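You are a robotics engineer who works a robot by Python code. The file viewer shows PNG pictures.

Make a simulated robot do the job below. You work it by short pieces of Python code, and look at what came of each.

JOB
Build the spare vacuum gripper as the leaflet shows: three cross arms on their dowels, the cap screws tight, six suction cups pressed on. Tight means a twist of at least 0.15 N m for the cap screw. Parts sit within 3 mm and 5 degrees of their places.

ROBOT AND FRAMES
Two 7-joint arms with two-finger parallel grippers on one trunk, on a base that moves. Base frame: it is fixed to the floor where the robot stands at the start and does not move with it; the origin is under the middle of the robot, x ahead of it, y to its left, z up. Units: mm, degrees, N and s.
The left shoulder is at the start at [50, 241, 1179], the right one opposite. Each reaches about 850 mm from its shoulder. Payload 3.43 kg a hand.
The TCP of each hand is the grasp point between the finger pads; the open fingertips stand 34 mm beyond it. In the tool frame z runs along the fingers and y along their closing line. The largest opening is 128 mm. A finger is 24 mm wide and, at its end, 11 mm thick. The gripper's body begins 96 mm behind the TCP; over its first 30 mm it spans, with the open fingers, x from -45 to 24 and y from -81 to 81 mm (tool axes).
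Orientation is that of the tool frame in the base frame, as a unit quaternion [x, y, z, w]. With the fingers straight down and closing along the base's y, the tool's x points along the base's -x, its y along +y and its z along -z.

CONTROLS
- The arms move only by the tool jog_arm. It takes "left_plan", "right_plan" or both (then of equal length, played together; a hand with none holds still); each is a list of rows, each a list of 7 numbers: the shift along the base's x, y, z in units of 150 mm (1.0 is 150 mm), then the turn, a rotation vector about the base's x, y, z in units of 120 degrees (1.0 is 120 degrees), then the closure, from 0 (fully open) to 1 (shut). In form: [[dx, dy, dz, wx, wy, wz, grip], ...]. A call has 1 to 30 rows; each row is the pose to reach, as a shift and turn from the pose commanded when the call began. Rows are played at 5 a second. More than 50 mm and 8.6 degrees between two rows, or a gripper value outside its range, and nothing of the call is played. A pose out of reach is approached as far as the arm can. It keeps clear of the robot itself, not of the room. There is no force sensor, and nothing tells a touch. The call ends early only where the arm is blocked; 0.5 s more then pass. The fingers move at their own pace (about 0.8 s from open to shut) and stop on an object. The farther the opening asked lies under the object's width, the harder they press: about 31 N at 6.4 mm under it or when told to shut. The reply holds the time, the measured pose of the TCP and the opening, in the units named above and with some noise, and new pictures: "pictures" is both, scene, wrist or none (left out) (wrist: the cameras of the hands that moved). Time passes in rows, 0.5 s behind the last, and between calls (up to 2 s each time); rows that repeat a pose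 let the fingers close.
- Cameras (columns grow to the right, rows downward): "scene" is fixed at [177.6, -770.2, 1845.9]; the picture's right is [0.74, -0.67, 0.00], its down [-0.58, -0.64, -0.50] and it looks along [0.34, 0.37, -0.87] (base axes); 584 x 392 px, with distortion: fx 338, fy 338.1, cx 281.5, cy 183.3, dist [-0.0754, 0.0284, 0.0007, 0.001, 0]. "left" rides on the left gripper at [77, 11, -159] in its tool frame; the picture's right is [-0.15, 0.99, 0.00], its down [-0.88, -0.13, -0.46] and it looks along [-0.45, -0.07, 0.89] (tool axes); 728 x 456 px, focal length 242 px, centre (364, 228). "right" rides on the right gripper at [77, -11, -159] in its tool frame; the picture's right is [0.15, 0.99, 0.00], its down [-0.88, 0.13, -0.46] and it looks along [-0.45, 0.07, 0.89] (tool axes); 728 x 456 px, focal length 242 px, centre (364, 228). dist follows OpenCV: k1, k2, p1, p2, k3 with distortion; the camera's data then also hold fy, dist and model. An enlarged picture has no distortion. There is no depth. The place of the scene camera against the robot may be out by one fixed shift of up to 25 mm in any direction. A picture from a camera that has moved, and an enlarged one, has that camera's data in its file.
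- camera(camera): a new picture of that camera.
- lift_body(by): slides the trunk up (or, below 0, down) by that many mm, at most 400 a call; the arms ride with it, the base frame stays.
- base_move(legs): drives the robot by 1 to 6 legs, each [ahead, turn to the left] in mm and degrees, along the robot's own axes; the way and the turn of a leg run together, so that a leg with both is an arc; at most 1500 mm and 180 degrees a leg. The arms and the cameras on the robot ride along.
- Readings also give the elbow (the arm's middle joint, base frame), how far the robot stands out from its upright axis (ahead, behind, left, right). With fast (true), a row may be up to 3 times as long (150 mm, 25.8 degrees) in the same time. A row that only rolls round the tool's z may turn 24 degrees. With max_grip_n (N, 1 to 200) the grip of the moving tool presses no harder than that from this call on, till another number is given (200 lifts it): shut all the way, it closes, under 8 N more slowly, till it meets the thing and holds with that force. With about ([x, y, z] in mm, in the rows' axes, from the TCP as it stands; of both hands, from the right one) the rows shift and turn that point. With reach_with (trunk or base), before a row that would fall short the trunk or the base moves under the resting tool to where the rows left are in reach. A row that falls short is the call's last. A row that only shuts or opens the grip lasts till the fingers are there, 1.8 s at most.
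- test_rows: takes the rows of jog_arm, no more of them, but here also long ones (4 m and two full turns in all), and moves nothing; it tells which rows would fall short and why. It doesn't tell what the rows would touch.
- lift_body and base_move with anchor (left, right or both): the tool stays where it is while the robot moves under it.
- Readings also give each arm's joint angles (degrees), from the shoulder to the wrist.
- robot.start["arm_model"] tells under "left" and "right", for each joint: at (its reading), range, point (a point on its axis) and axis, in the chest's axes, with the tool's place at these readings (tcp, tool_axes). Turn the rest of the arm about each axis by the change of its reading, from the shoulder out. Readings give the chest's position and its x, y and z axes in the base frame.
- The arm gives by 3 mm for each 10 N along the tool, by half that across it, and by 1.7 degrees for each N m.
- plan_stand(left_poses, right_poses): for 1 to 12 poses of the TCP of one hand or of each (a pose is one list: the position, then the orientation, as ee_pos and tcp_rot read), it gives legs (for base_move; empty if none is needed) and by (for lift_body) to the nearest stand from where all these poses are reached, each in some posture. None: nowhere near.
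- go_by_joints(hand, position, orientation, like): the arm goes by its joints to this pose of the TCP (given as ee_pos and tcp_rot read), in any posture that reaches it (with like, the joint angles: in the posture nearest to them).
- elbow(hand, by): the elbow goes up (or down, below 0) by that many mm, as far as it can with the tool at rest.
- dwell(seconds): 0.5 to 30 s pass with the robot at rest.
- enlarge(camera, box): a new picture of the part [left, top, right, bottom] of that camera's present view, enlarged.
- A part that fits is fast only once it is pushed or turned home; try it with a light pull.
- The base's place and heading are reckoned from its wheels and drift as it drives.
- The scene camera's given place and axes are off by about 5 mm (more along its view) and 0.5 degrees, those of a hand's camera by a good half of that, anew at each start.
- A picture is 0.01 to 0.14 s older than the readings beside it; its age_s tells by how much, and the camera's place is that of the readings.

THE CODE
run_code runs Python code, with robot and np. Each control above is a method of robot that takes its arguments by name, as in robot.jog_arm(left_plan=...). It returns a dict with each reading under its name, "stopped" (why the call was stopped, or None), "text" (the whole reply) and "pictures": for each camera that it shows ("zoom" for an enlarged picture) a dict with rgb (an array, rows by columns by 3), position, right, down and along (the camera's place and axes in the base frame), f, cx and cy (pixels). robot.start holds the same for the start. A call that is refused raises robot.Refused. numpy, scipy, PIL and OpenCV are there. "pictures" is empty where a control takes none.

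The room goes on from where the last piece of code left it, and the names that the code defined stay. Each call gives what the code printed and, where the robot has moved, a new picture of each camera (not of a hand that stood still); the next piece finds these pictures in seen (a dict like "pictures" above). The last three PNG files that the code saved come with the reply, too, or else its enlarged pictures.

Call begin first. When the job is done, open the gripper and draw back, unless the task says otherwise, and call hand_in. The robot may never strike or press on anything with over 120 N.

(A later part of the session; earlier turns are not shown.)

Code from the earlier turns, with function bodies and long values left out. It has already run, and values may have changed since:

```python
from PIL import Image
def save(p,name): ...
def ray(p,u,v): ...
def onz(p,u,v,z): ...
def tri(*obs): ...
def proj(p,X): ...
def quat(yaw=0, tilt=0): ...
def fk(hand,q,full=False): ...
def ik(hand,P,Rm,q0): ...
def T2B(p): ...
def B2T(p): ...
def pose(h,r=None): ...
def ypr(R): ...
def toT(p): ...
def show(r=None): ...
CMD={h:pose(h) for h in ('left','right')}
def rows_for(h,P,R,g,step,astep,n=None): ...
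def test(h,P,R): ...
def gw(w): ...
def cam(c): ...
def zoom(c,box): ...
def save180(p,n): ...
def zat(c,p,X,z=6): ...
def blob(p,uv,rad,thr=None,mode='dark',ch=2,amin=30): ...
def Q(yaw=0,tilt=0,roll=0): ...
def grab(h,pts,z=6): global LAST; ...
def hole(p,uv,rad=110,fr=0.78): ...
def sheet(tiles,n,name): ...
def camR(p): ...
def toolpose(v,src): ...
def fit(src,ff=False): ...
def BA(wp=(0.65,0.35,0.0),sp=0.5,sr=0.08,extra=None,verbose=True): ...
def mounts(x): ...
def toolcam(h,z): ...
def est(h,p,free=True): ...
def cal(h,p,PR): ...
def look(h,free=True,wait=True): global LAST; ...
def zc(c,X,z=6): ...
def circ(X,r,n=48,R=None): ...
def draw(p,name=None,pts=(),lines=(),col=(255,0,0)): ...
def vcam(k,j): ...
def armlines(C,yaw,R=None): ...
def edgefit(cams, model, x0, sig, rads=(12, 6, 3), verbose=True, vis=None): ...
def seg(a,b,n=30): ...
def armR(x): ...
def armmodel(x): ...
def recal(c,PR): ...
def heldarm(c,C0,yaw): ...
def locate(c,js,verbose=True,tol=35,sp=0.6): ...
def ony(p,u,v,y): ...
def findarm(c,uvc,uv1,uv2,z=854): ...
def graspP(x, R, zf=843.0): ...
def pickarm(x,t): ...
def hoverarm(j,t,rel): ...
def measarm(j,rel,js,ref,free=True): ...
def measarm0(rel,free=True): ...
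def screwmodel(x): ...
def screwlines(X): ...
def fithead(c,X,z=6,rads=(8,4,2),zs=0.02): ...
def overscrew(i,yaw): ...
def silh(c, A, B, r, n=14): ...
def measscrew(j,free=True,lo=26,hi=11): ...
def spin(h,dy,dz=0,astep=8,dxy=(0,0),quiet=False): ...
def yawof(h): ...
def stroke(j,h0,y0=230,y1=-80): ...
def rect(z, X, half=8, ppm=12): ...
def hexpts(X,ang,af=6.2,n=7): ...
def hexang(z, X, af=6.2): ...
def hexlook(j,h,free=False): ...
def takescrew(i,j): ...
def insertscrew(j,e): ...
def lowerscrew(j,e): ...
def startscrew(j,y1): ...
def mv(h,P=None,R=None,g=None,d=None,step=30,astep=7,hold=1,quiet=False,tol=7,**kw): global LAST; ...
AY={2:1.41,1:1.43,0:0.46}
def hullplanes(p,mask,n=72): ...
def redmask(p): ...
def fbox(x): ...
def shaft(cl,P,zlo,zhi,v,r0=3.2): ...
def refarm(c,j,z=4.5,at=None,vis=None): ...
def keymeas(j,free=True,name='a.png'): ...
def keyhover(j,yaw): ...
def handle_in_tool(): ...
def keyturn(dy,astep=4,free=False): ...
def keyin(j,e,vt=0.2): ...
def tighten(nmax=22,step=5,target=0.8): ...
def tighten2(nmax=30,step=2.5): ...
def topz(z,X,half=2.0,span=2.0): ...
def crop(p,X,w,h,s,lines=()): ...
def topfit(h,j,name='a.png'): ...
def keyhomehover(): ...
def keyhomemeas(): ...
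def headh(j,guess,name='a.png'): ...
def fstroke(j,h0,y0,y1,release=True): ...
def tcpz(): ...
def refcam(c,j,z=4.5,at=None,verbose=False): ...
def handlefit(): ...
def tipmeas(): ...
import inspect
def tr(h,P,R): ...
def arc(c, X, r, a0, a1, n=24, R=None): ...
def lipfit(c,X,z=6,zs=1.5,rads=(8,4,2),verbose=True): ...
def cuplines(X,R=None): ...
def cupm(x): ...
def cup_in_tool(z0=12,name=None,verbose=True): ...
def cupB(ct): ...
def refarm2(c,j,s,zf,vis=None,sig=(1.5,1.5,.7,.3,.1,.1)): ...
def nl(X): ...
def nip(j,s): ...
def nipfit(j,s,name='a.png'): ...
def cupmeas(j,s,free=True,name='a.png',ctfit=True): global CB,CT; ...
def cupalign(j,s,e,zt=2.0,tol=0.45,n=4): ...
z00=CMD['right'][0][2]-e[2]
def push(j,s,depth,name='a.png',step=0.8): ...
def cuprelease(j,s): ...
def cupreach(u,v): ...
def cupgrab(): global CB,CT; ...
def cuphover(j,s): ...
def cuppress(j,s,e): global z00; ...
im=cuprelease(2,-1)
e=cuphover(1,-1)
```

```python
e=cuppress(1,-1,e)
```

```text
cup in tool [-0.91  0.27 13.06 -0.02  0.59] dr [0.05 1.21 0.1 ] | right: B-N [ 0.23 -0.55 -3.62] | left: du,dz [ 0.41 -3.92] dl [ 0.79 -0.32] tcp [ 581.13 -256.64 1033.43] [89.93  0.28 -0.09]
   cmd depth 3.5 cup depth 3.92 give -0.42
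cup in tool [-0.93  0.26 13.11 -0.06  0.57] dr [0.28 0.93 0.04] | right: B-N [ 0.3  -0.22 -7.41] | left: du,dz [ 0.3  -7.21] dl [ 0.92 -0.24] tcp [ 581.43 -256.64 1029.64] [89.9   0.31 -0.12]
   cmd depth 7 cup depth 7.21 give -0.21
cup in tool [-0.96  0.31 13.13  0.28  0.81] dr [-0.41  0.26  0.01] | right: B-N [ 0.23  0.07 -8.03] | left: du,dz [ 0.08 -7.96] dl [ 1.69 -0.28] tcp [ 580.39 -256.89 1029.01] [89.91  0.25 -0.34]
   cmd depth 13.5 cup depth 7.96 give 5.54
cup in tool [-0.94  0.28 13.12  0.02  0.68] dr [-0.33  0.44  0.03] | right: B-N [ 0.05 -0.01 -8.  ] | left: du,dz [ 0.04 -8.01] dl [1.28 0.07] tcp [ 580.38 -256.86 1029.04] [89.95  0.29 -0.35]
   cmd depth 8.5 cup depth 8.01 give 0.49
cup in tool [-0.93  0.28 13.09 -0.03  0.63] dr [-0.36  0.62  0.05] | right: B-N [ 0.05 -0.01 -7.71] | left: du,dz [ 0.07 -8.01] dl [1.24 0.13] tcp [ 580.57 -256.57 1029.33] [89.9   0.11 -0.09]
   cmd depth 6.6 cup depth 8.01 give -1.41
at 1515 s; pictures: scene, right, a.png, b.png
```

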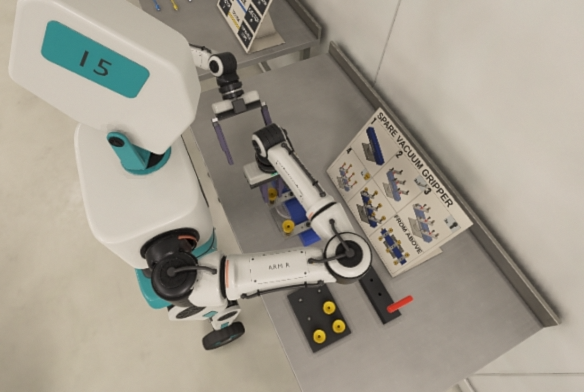

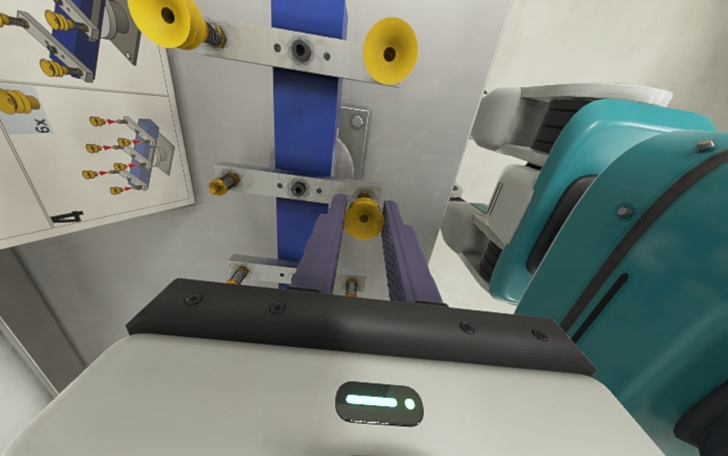

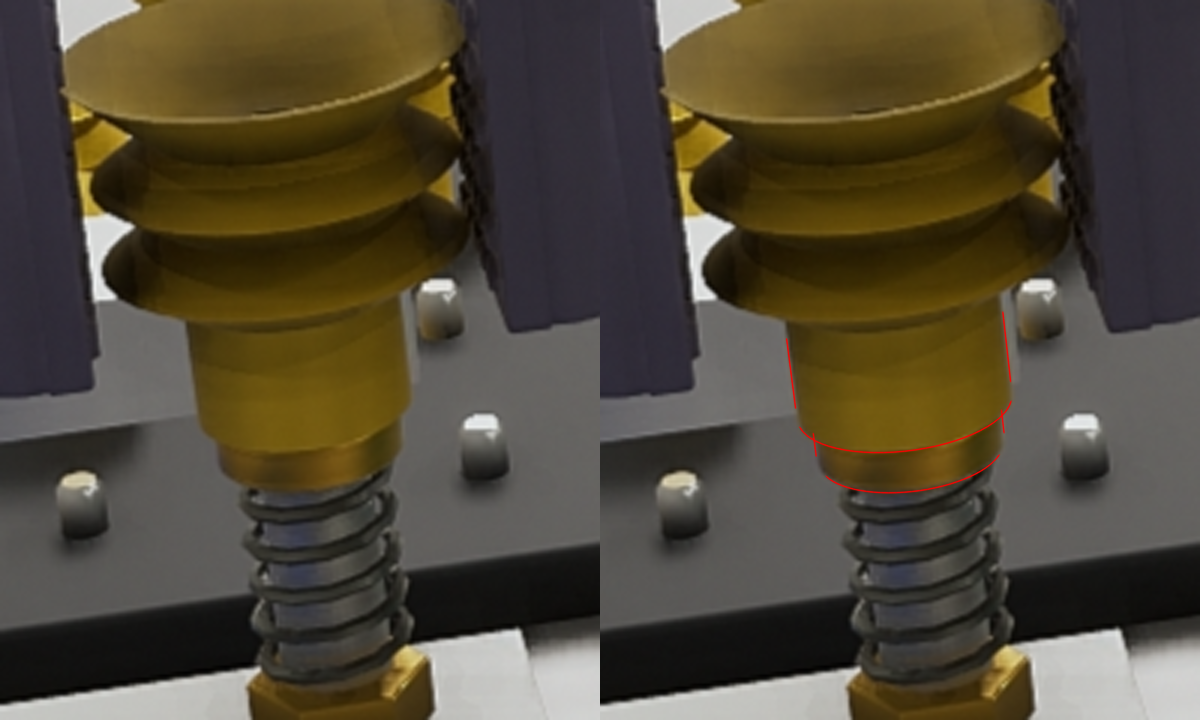

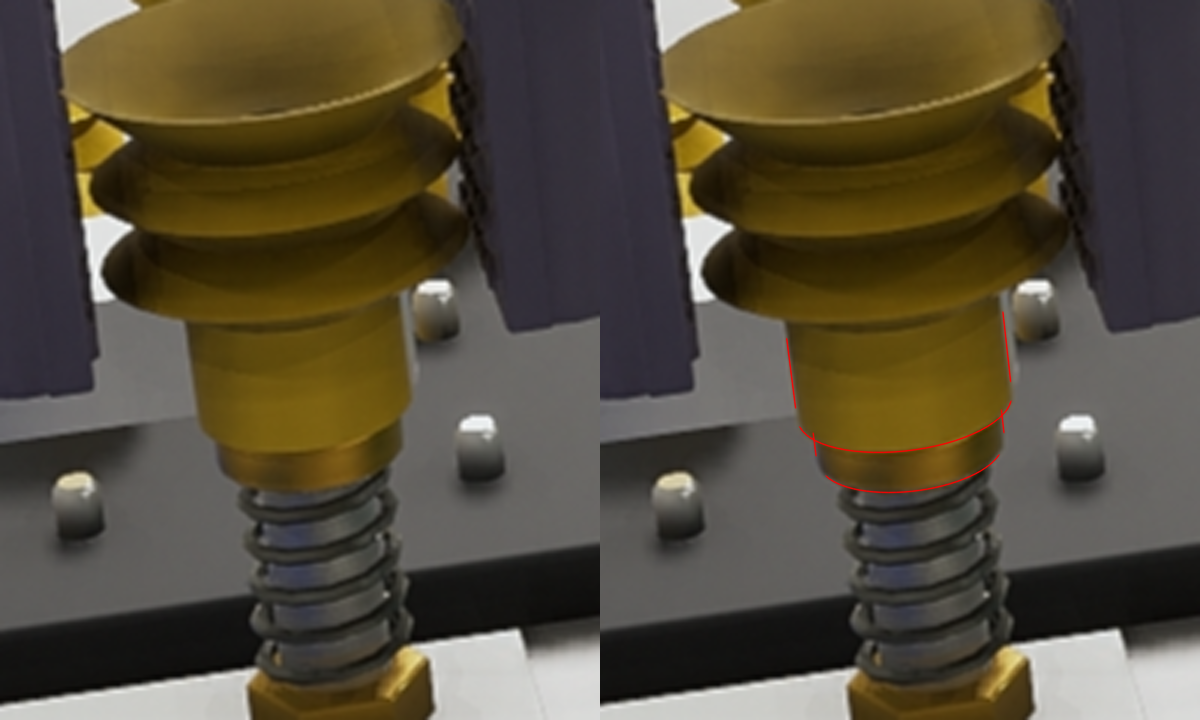

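```python
im=cuprelease(1,-1);Image.fromarray(im).save('a.png')
ct=cupreach(604.8,-587.0);print(cupgrab())
```

```text
fit [ 604.62 -586.98  881.58] n 73 med px 0.17
right [ 604.82 -585.8   894.5 ] [89.9 -0.   0. ] err [-0.92  2.21  1.5 ] w 44.2 q [ 67.  81. -85. 120.  78. -77. -49.]
fit [ 0.7   1.   12.67 -0.07  0.14] n 141 med px 0.03
fit [-0.29  0.53 12.7  -0.06  0.13] n 141 med px 0.02
right [ 602.89 -586.96  893.1 ] [89.9 -0.   0. ] err [-2.05  1.6   0.1 ] w 30.3 q [ 67.  81. -85. 121.  78. -76. -49.]
fit [-0.4   0.29 12.71  1.29  0.2 ] n 141 med px 0.22
[-0.4   0.29 12.71  1.29  0.2 ]
at 1535 s; pictures: scene, right, a.png, b.png
```

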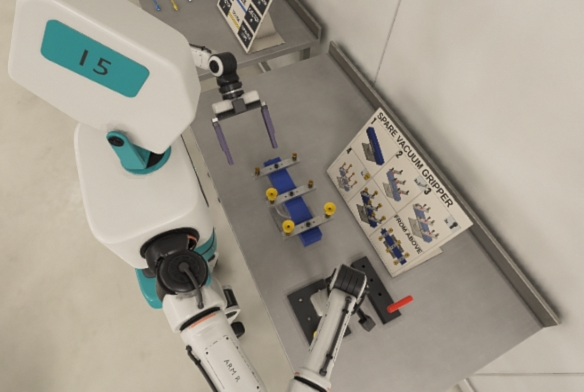

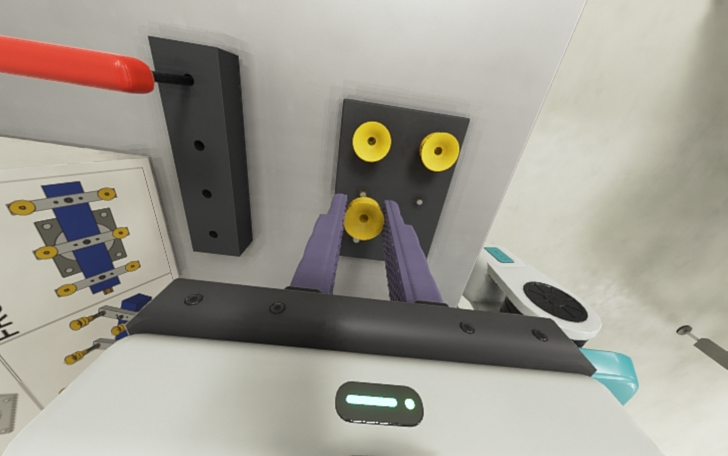

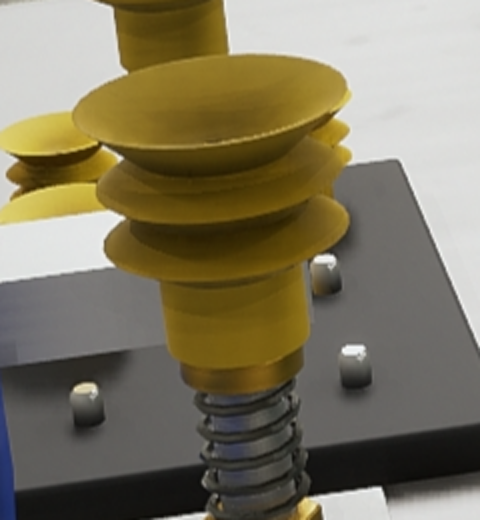

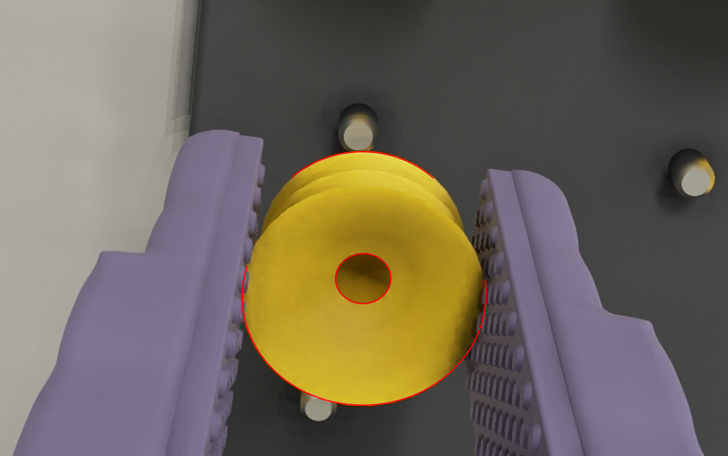

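```python
e=cuphover(1,1);print(e)
```

```text
left [ 706.34 -105.36 1061.6 ] [-90.33  44.96   0.1 ] err [-2.26  0.39 -0.4 ] w 127.7 q [ 64.  52. -56. 106. 108. -73. -44.]
right [ 707.66 -254.4  1083.3 ] [89.9 -0.   0. ] err [-0.56  1.64  1.69] w 30.3 q [ 96.  18. -82.  91.  96. -99. -16.]
fit [ 644.91 -256.13  958.25    0.26   -0.      0.  ] n 132 med px 0.25
fit [ 708.72 -255.88] n 72 med px 0.24
dr [ 0.31 -0.03  0.35] nipple - nominal [ 0.12 -0.07  0.  ]
cup in tool [-0.75  0.24 13.42  0.4   0.36] dr [ 0.94 -0.16  0.01] | right: B-N [-1.47  1.88 15.05] | left: du,dz [-1.5  16.57] dl [ 1.47 -0.42] tcp [ 708.2  -254.73 1052.38] [89.96 -0.   -0.02]
Traceback (most recent call last):
  File "code157", line 1, in <module>
    e=cuphover(1,1);print(e)
  File "code151", line 10, in cuphover
    if np.abs(e-er)[[0,2]].max()>1.5: raise RuntimeError('cams disagree')
                                      ^^^^^^^^^^^^^^^^^^^^^^^^^^^^^^^^^^^
RuntimeError: cams disagree
at 1543 s; pictures: scene, right, left, b.png, a.png
```

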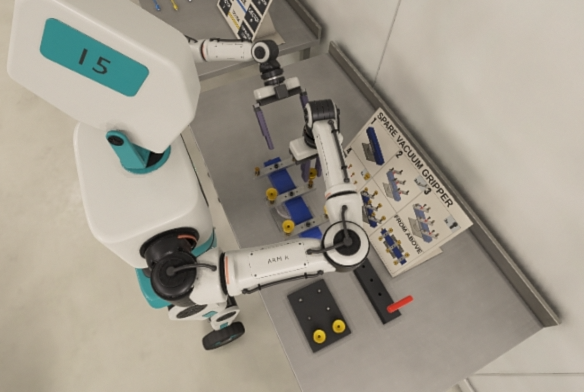

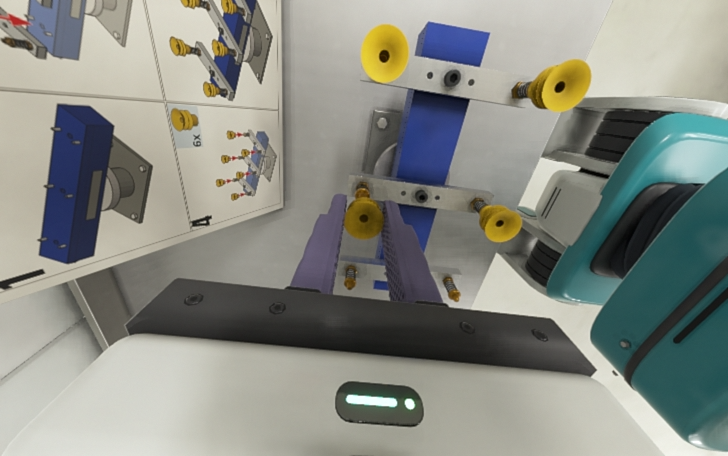

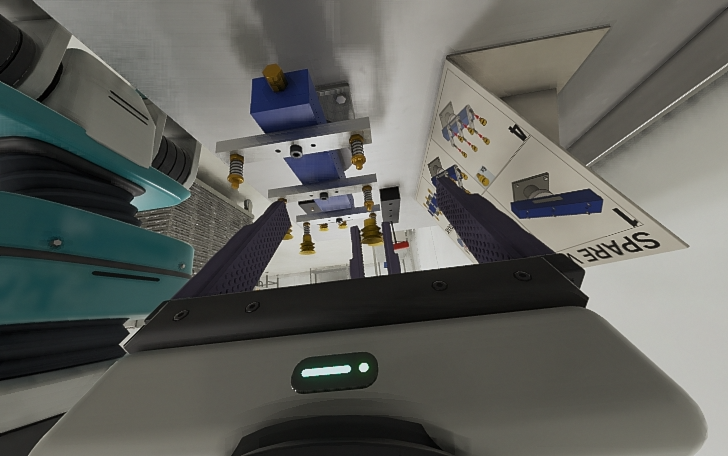

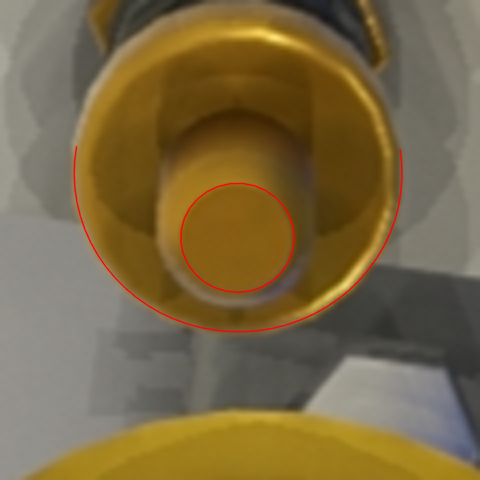

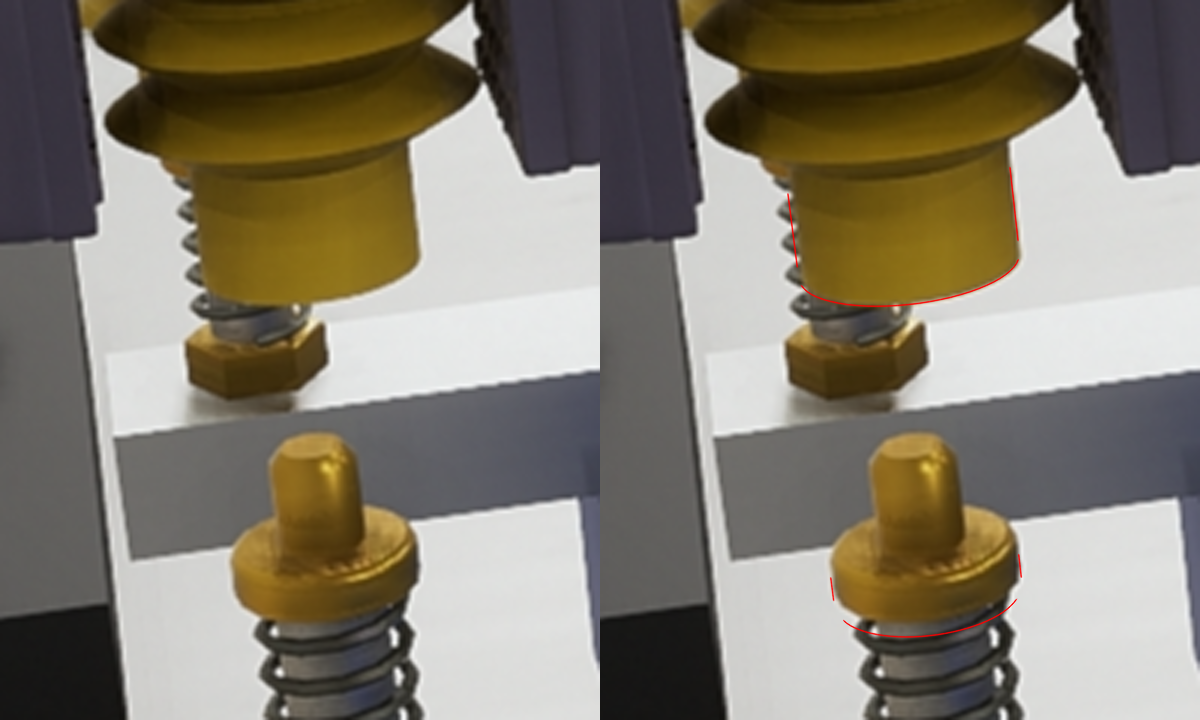

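```python
DL=[1.4,1.0]
e,er=cupmeas(1,1)
mv('right',d=[-e[0],-e[1],4-er[2]],step=3,quiet=True)
e,er=cupmeas(1,1)
if np.abs(e-er)[[0,2]].max()>1.5: raise RuntimeError('cams disagree')
e=cupalign(1,1,e);print(e)
```

```text
cup in tool [-0.76  0.24 13.46  0.34  0.36] dr [ 0.91 -0.18 -0.02] | right: B-N [-1.37  1.87 15.14] | left: du,dz [-1.4  16.69] dl [ 1.49 -0.4 ] tcp [ 708.3  -254.77 1052.48] [89.96 -0.   -0.03]
cup in tool [-0.76  0.27 13.45  0.66  0.26] dr [-0.12 -0.95 -0.02] | right: B-N [0.89 0.28 3.37] | left: du,dz [0.67 5.39] dl [ 1.49 -0.43] tcp [ 709.4  -257.19 1040.7 ] [89.95  0.02 -0.02]
Traceback (most recent call last):
  File "code158", line 5, in <module>
    if np.abs(e-er)[[0,2]].max()>1.5: raise RuntimeError('cams disagree')
                                      ^^^^^^^^^^^^^^^^^^^^^^^^^^^^^^^^^^^
RuntimeError: cams disagree
at 1545 s; pictures: scene, right, a.png
```

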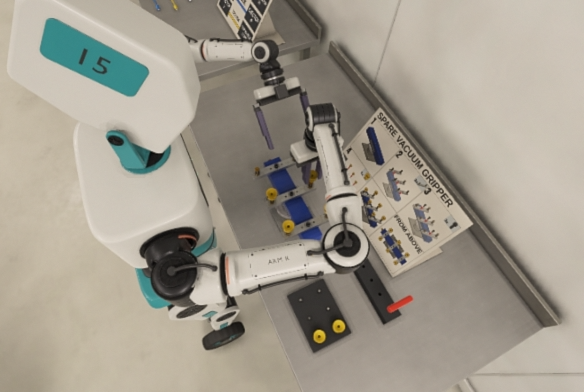

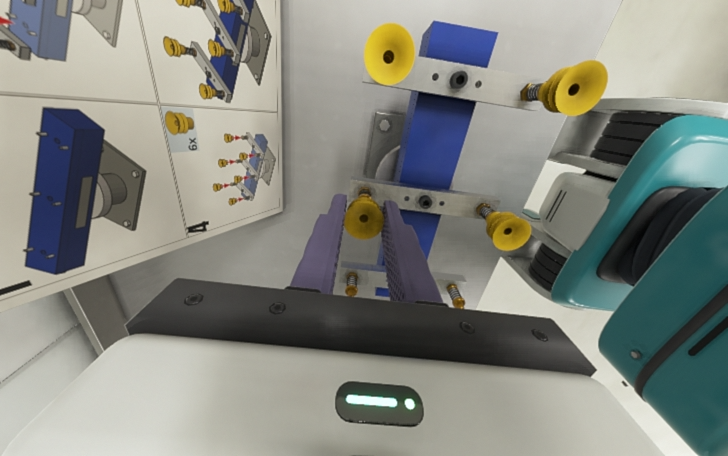

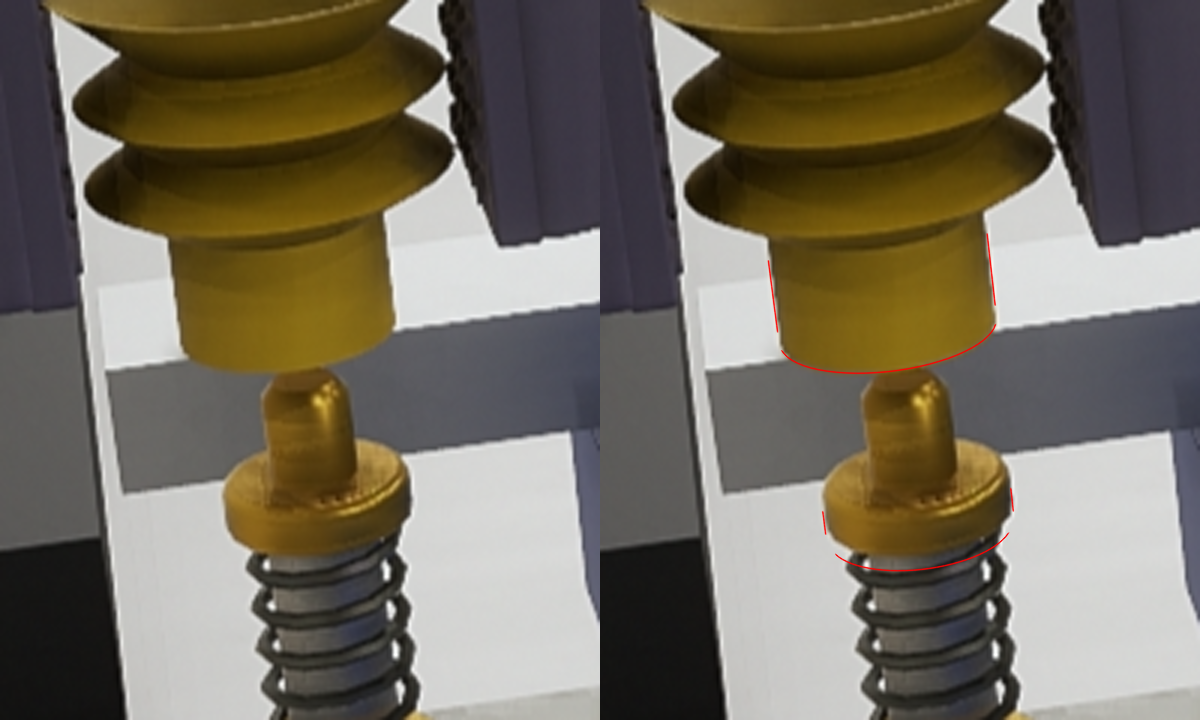

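```python
def yel(z):
    im=np.asarray(z['rgb']).astype(float);s=np.clip((im[...,0]-im[...,2])/(im[...,0]+im[...,2]+20)*250,0,255);q=dict(z);q['rgb']=np.dstack([s,s,s]);return q
src=inspect.getsource(cupmeas).replace("y=edgefit([zl],mc,","y=edgefit([yel(zl)],mc,")
exec(src)
e,er=cupmeas(1,1)
if np.abs(e-er)[[0,2]].max()>1.5: raise RuntimeError('cams disagree')
e=cupalign(1,1,e);print(e)
```

```text
cup in tool [-0.77  0.27 13.46  0.61  0.31] dr [-0.12 -0.97 -0.04] | right: B-N [0.88 0.26 3.38] | left: du,dz [0.7  4.16] dl [1.48 0.87] tcp [ 709.41 -257.21 1040.7 ] [89.95  0.02 -0.03]
cup in tool [-0.77  0.27 13.47  0.68  0.27] dr [ 0.17 -0.83 -0.  ] | right: B-N [0.13 0.56 1.71] | left: du,dz [-0.09  2.03] dl [1.47 0.85] tcp [ 708.92 -256.78 1039.07] [89.96  0.01 -0.03]
cup in tool [-0.78  0.27 13.47  0.59  0.42] dr [-0.74 -0.26  0.06] | right: B-N [ 0.57 -0.89  1.7 ] | left: du,dz [0.32 1.98] dl [1.44 0.88] tcp [ 708.48 -257.59 1039.12] [89.94 -0.01 -0.02]
cup in tool [-0.75  0.26 13.43  0.59  0.27] dr [-0.44 -0.53  0.07] | right: B-N [0.05 0.45 1.86] | left: du,dz [-0.16  1.89] dl [1.46 0.87] tcp [ 708.26 -256.6  1039.25] [89.94  0.05 -0.04]
[-0.16  0.45  1.89]
at 1548 s; pictures: scene, a.png
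```

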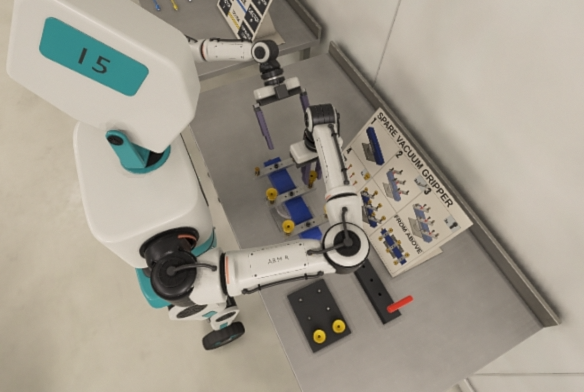

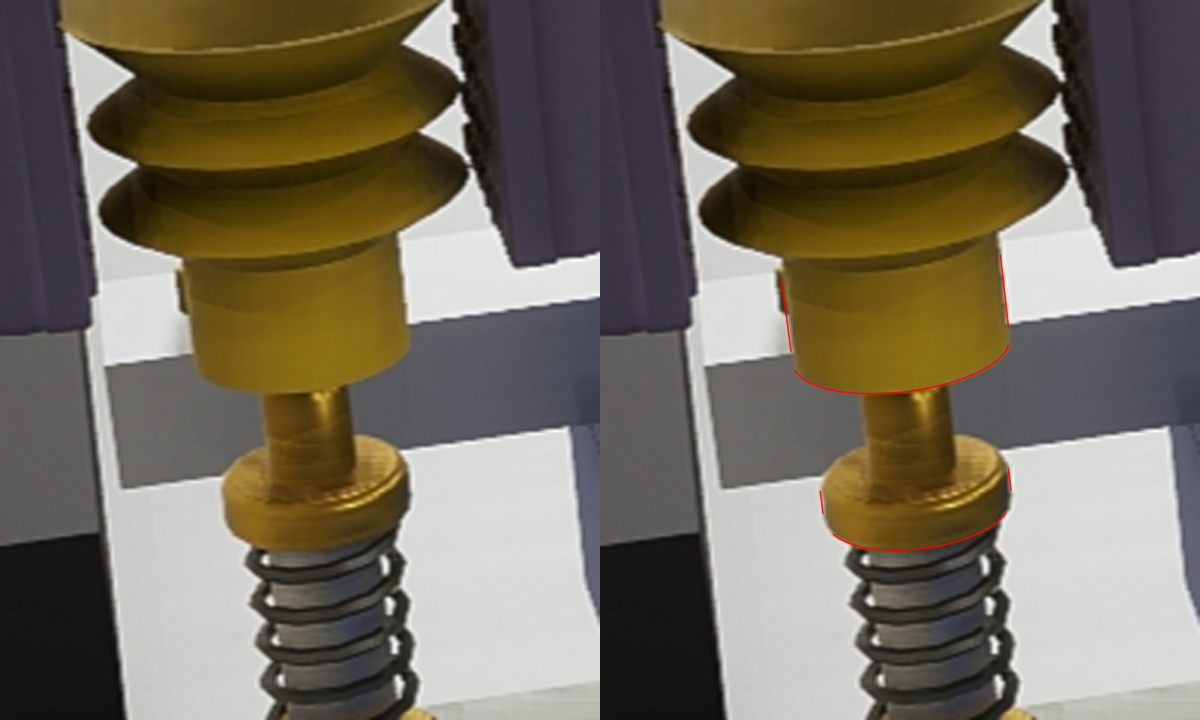

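```python
e=cuppress(1,1,e)
```

```text
cup in tool [-0.78  0.25 13.47  0.63  0.36] dr [0.77 0.65 0.02] | right: B-N [-0.35  0.17 -3.37] | left: du,dz [-0.62 -3.05] dl [1.37 0.89] tcp [ 708.89 -255.64 1034.01] [89.89 -0.   -0.23]
   cmd depth 3.5 cup depth 3.05 give 0.45
cup in tool [-0.76  0.27 13.41  0.75  0.41] dr [0.3  0.61 0.06] | right: B-N [ 0.05 -0.4  -6.46] | left: du,dz [-0.51 -6.83] dl [1.44 0.9 ] tcp [ 708.87 -256.28 1030.91] [89.91  0.09 -0.1 ]
   cmd depth 7 cup depth 6.83 give 0.17
cup in tool [-0.75  0.25 13.4   0.64  0.48] dr [ 0.93  0.05 -0.07] | right: B-N [ 0.08  0.25 -8.84] | left: du,dz [-0.03 -8.2 ] dl [1.56 0.88] tcp [ 709.64 -256.23 1028.39] [89.92  0.19 -0.01]
   cmd depth 13.5 cup depth 8.2 give 5.3
cup in tool [-0.79  0.25 13.46  0.53  0.5 ] dr [ 0.39 -0.3  -0.13] | right: B-N [ 0.08  0.34 -8.71] | left: du,dz [-0.02 -8.16] dl [1.45 0.85] tcp [ 709.21 -256.34 1028.52] [90.   -0.03  0.06]
   cmd depth 8.5 cup depth 8.16 give 0.34
cup in tool [-0.8   0.25 13.47  0.53  0.51] dr [ 0.29 -0.21 -0.09] | right: B-N [ 0.08  0.29 -8.73] | left: du,dz [-0.02 -8.16] dl [1.03 1.34] tcp [ 709.12 -256.4  1028.55] [90.    0.09  0.07]
   cmd depth 6.6 cup depth 8.16 give -1.56
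at 1559 s; pictures: scene, right, a.png, b.png
```

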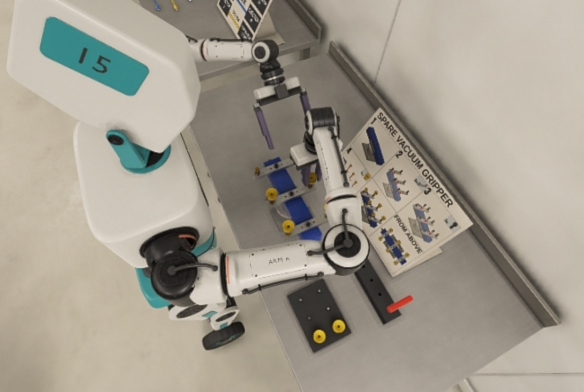

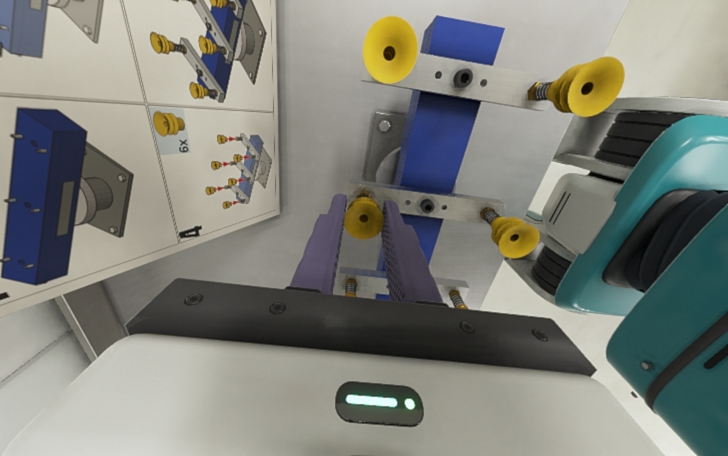

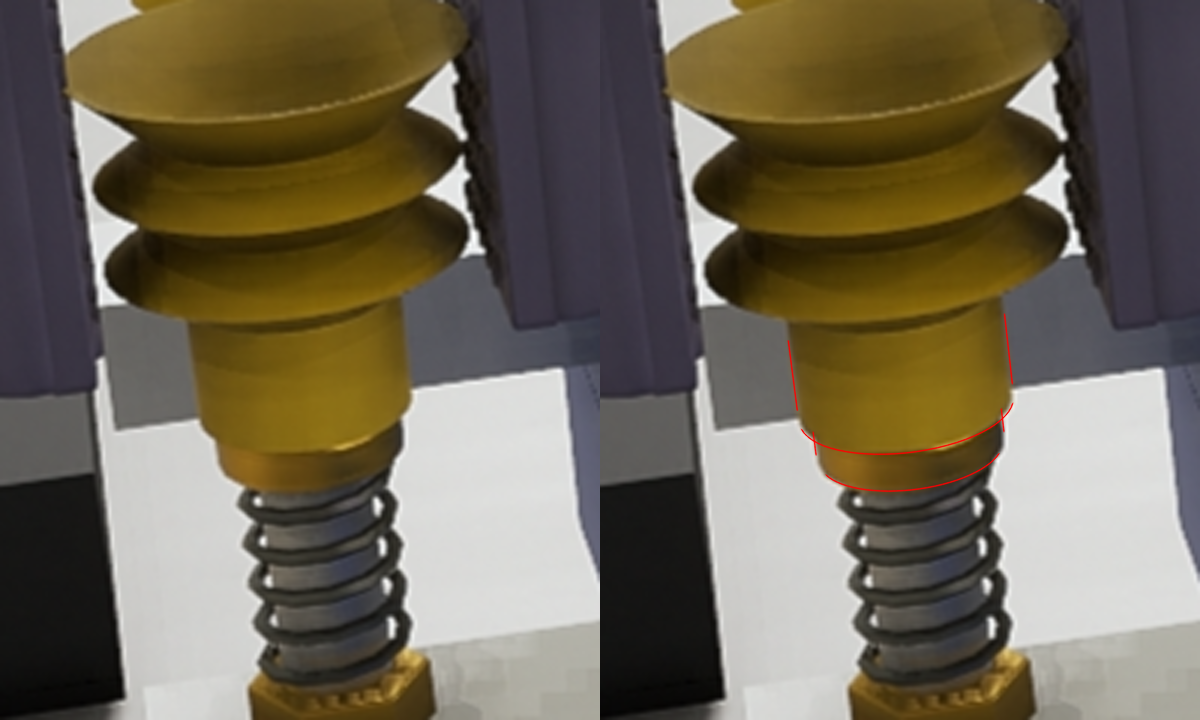

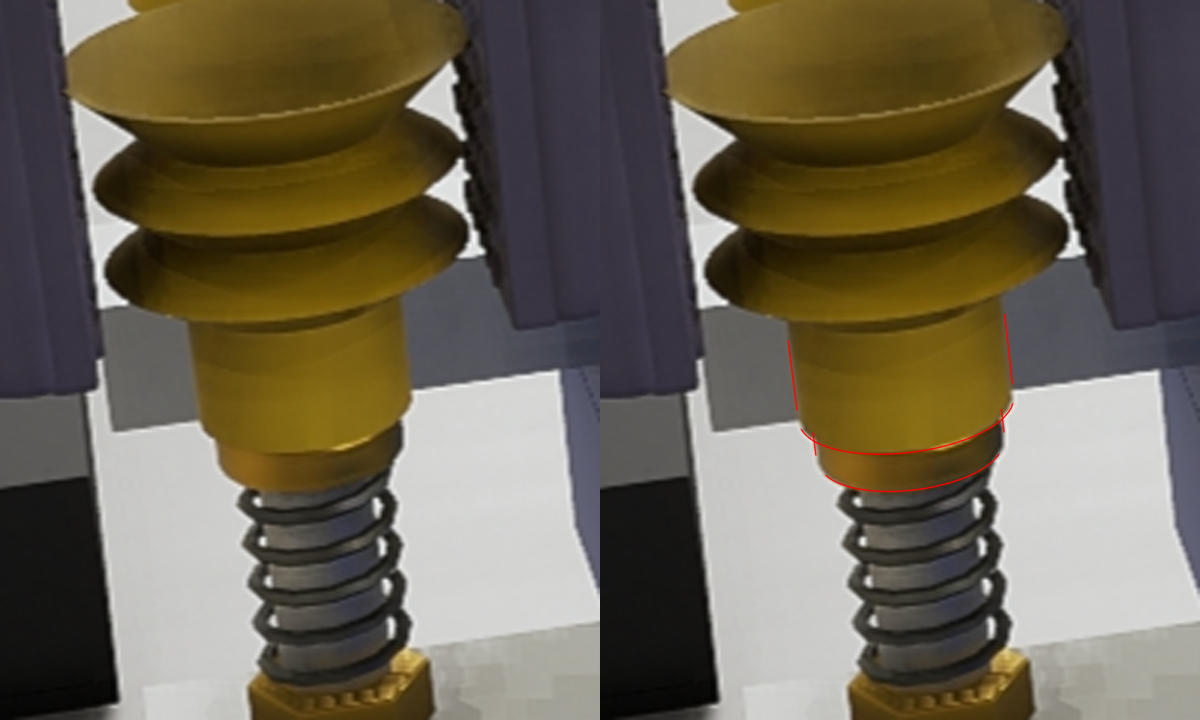

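```python
im=cuprelease(1,1);Image.fromarray(im).save('a.png')
ct=cupreach(604.9,-642.0);print(cupgrab())
```

```text
fit [ 603.84 -641.7   881.38] n 74 med px 0.28
right [ 602.83 -640.25  893.3 ] [89.97  0.07  0.09] err [-1.29  1.44  0.3 ] w 44.4 q [ 69.  86. -88. 115.  81. -74. -60.]
fit [ 0.55 -0.77 11.99 -0.03  0.2 ] n 141 med px 0.04
right [ 602.73 -640.28  893.1 ] [89.97  0.07  0.09] err [-1.38  1.41  0.1 ] w 29.9 q [ 69.  86. -88. 115.  81. -74. -60.]
fit [ 0.41  0.3  12.06  2.23  0.49] n 140 med px 0.2
[ 0.41  0.3  12.06  2.23  0.49]
at 1578 s; pictures: scene, right, a.png, b.png
```

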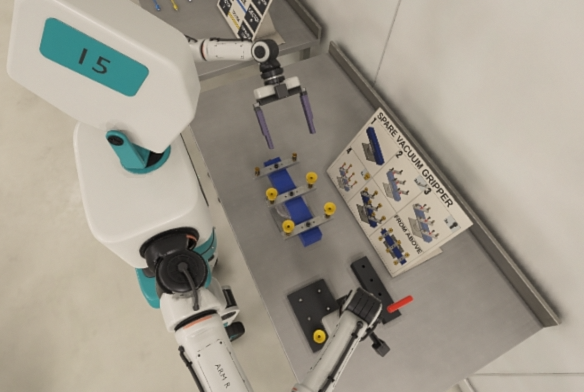

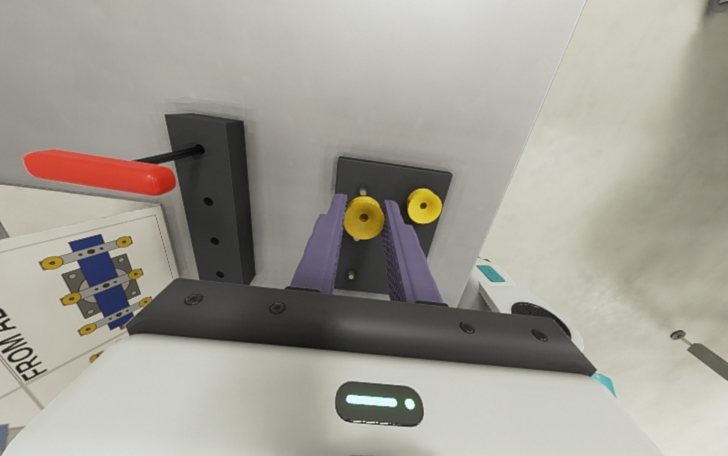

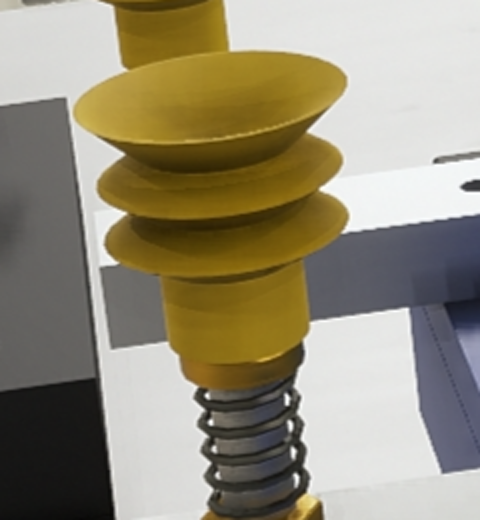

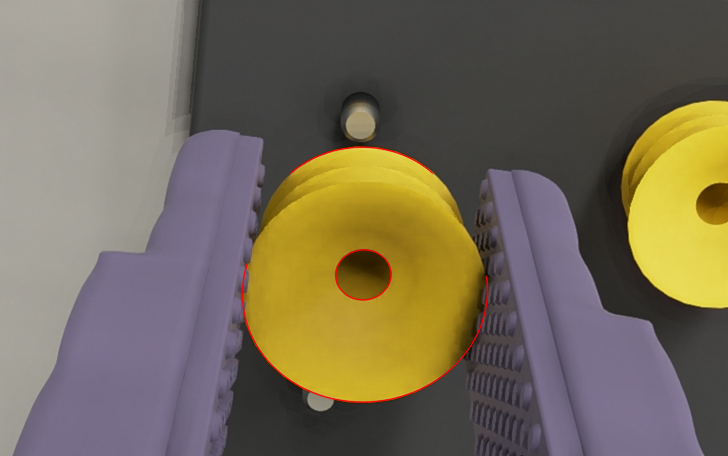

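```python
mv('right',[605,-600,1085],Q(90),quiet=True)
N=nip(0,1)
tr('right',N+[0,0,88],Q(90));tr('right',N+[0,0,28],Q(90));tr('left',[N[0],N[1]+150,1062],Q(-90,45))
N=nip(0,-1)
tr('right',N+[0,0,88],Q(90));tr('right',N+[0,0,28],Q(90));tr('left',[N[0],N[1]+150,1062],Q(-90,45))
```

```text
every row is in reach
every row is in reach
every row is in reach
every row is in reach
every row is in reach
every row is in reach
at 1580 s; pictures: scene, right
```

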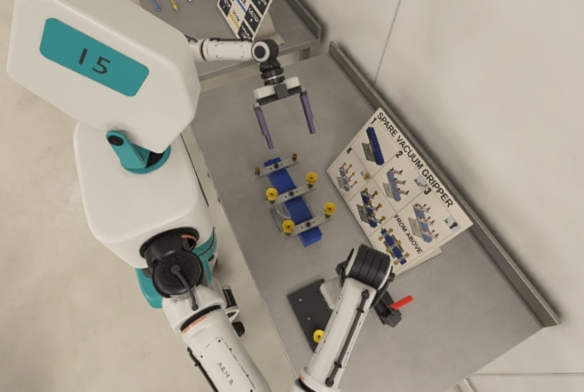

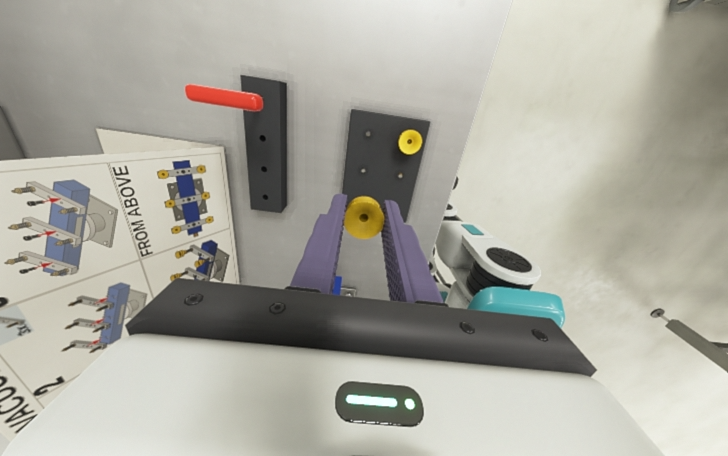

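```python
DL=[1.0,0.5]
e=cuphover(0,1);print(e)
```

```text
left [ 707.46    5.86 1062.2 ] [-90.16  44.89   0.1 ] err [-1.14  1.67  0.2 ] w 127.7 q [ 59.  64. -51.  99. 118. -80. -60.]
right [ 707.67 -143.66 1083.8 ] [89.97 -0.    0.  ] err [-0.06  1.48  2.87] w 29.9 q [ 97.  -2. -82.  73.  94. -99. -14.]
fit [ 644.86 -146.61  957.94    0.15   -0.     -0.  ] n 131 med px 0.26
fit [ 708.71 -146.1 ] n 71 med px 0.21
dr [ 0.26 -0.41  0.04] nipple - nominal [ 0.11 -0.07  0.  ]
cup in tool [ 0.06  0.3  12.84  1.78  0.36] dr [-1.01 -0.44 -0.05] | right: B-N [-0.11  2.34 15.2 ] | left: du,dz [-0.23 15.64] dl [-0.25  0.8 ] tcp [ 707.   -144.01 1051.87] [89.97  0.06  0.06]
cup in tool [ 0.04  0.35 12.84  2.19  0.42] dr [-0.08 -0.6  -0.03] | right: B-N [-0.26  0.21  2.45] | left: du,dz [-0.75  2.79] dl [-0.27  0.81] tcp [ 707.62 -146.24 1039.14] [89.97  0.02  0.06]
cup in tool [ 0.04  0.31 12.86  1.88  0.39] dr [-0.67  0.05  0.03] | right: B-N [ 0.61 -0.26  2.6 ] | left: du,dz [0.3  2.79] dl [-0.28  0.82] tcp [ 708.   -146.09 1039.37] [89.96  0.02  0.03]
[ 0.3  -0.26  2.79]
at 1591 s; pictures: scene, right, left, b.png, a.png
```

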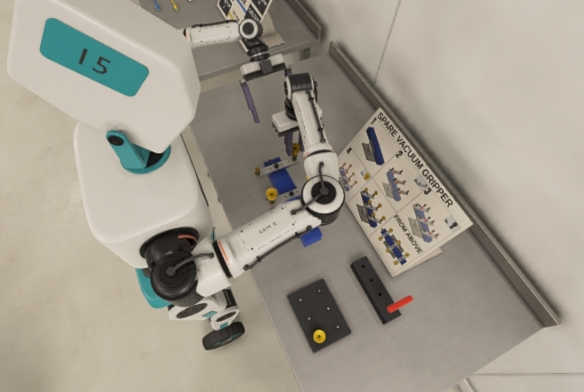

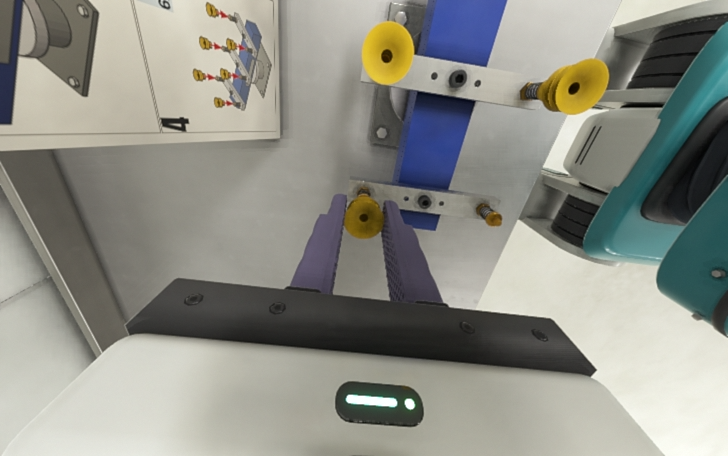

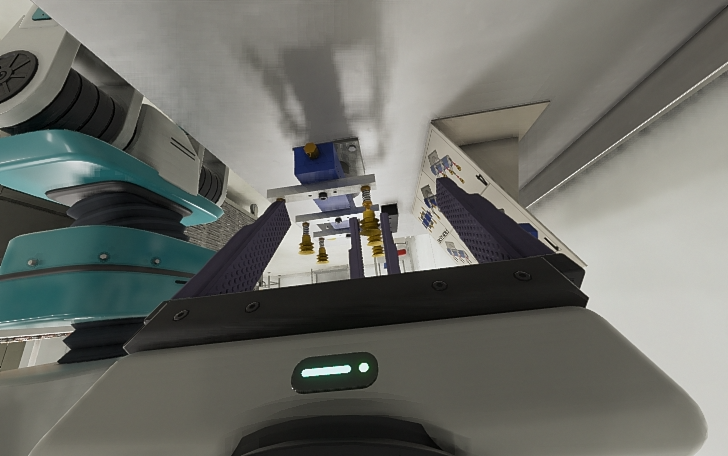

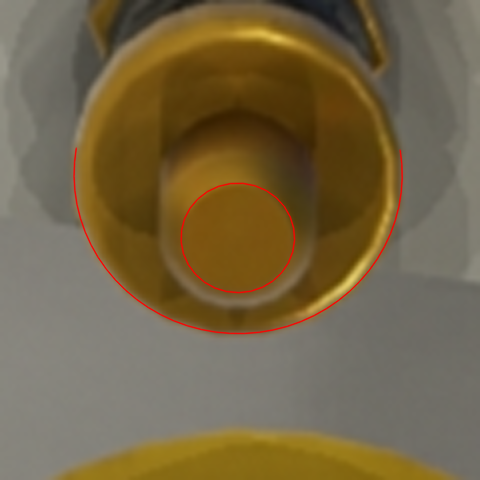

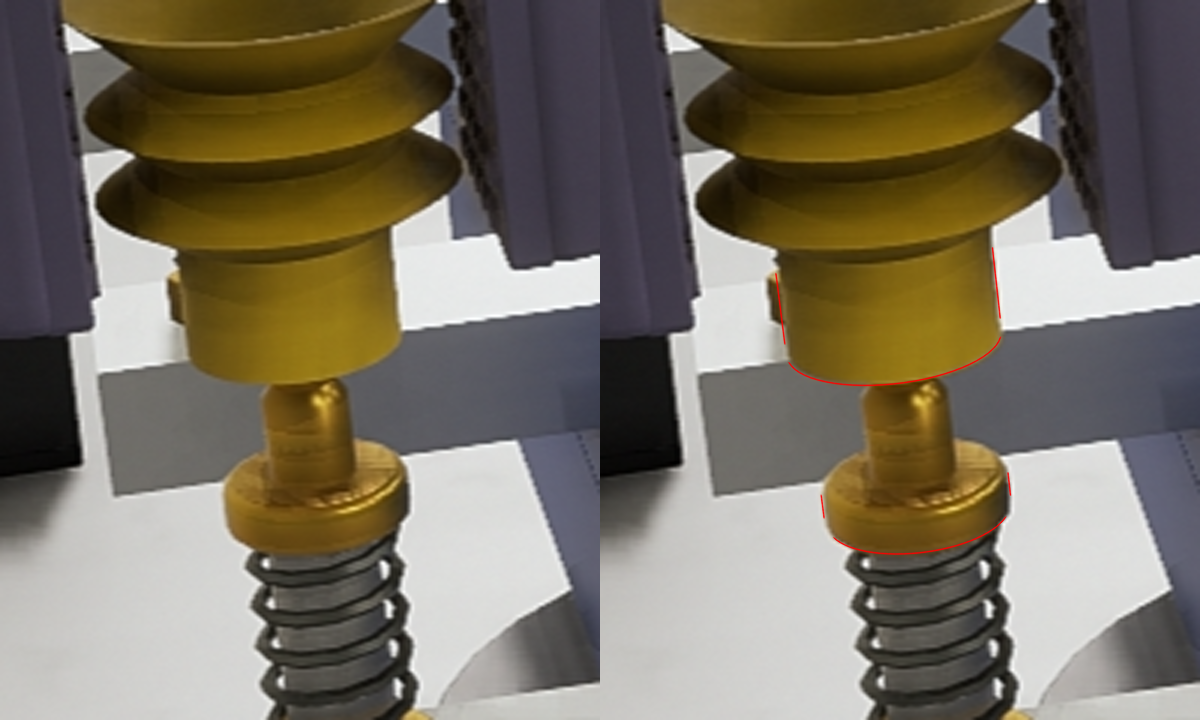

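```python
e=cuppress(0,1,e)
```

```text
cup in tool [ 0.08  0.32 12.74  2.02  0.55] dr [ 0.05 -0.21  0.03] | right: B-N [ 0.97 -0.4  -2.97] | left: du,dz [ 0.33 -3.38] dl [-0.25  0.79] tcp [ 709.05 -146.38 1033.68] [89.98  0.05  0.08]
   cmd depth 3.5 cup depth 3.38 give 0.12
cup in tool [ 0.04  0.36 12.81  2.19  0.52] dr [-1.36  0.79  0.13] | right: B-N [ 1.01 -0.48 -5.89] | left: du,dz [ 0.23 -6.34] dl [-0.26  0.81] tcp [ 707.63 -145.53 1030.92] [89.91  0.08  0.09]
   cmd depth 7 cup depth 6.34 give 0.66
cup in tool [ 0.05  0.34 12.77  2.06  0.7 ] dr [ 0.13 -0.22 -0.03] | right: B-N [ 0.39  0.06 -8.67] | left: du,dz [-0.05 -8.21] dl [0.26 0.69] tcp [ 708.72 -146.01 1027.95] [89.88  0.24  0.32]
   cmd depth 13.5 cup depth 8.21 give 5.29
cup in tool [ 0.04  0.3  12.8   1.9   0.6 ] dr [ 0.08 -0.25 -0.05] | right: B-N [ 0.35  0.13 -8.7 ] | left: du,dz [-0.06 -8.17] dl [-0.14  0.76] tcp [ 708.67 -145.95 1027.94] [89.88  0.11  0.3 ]
   cmd depth 8.5 cup depth 8.17 give 0.33
cup in tool [ 0.05  0.33 12.79  2.1   0.51] dr [-0.   -0.14  0.07] | right: B-N [ 0.67 -0.19 -7.93] | left: du,dz [-0.08 -8.28] dl [-0.16  0.8 ] tcp [ 708.84 -146.19 1028.81] [89.85  0.1   0.31]
   cmd depth 6.6 cup depth 8.28 give -1.68
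at 1601 s; pictures: scene, right, a.png, b.png
```

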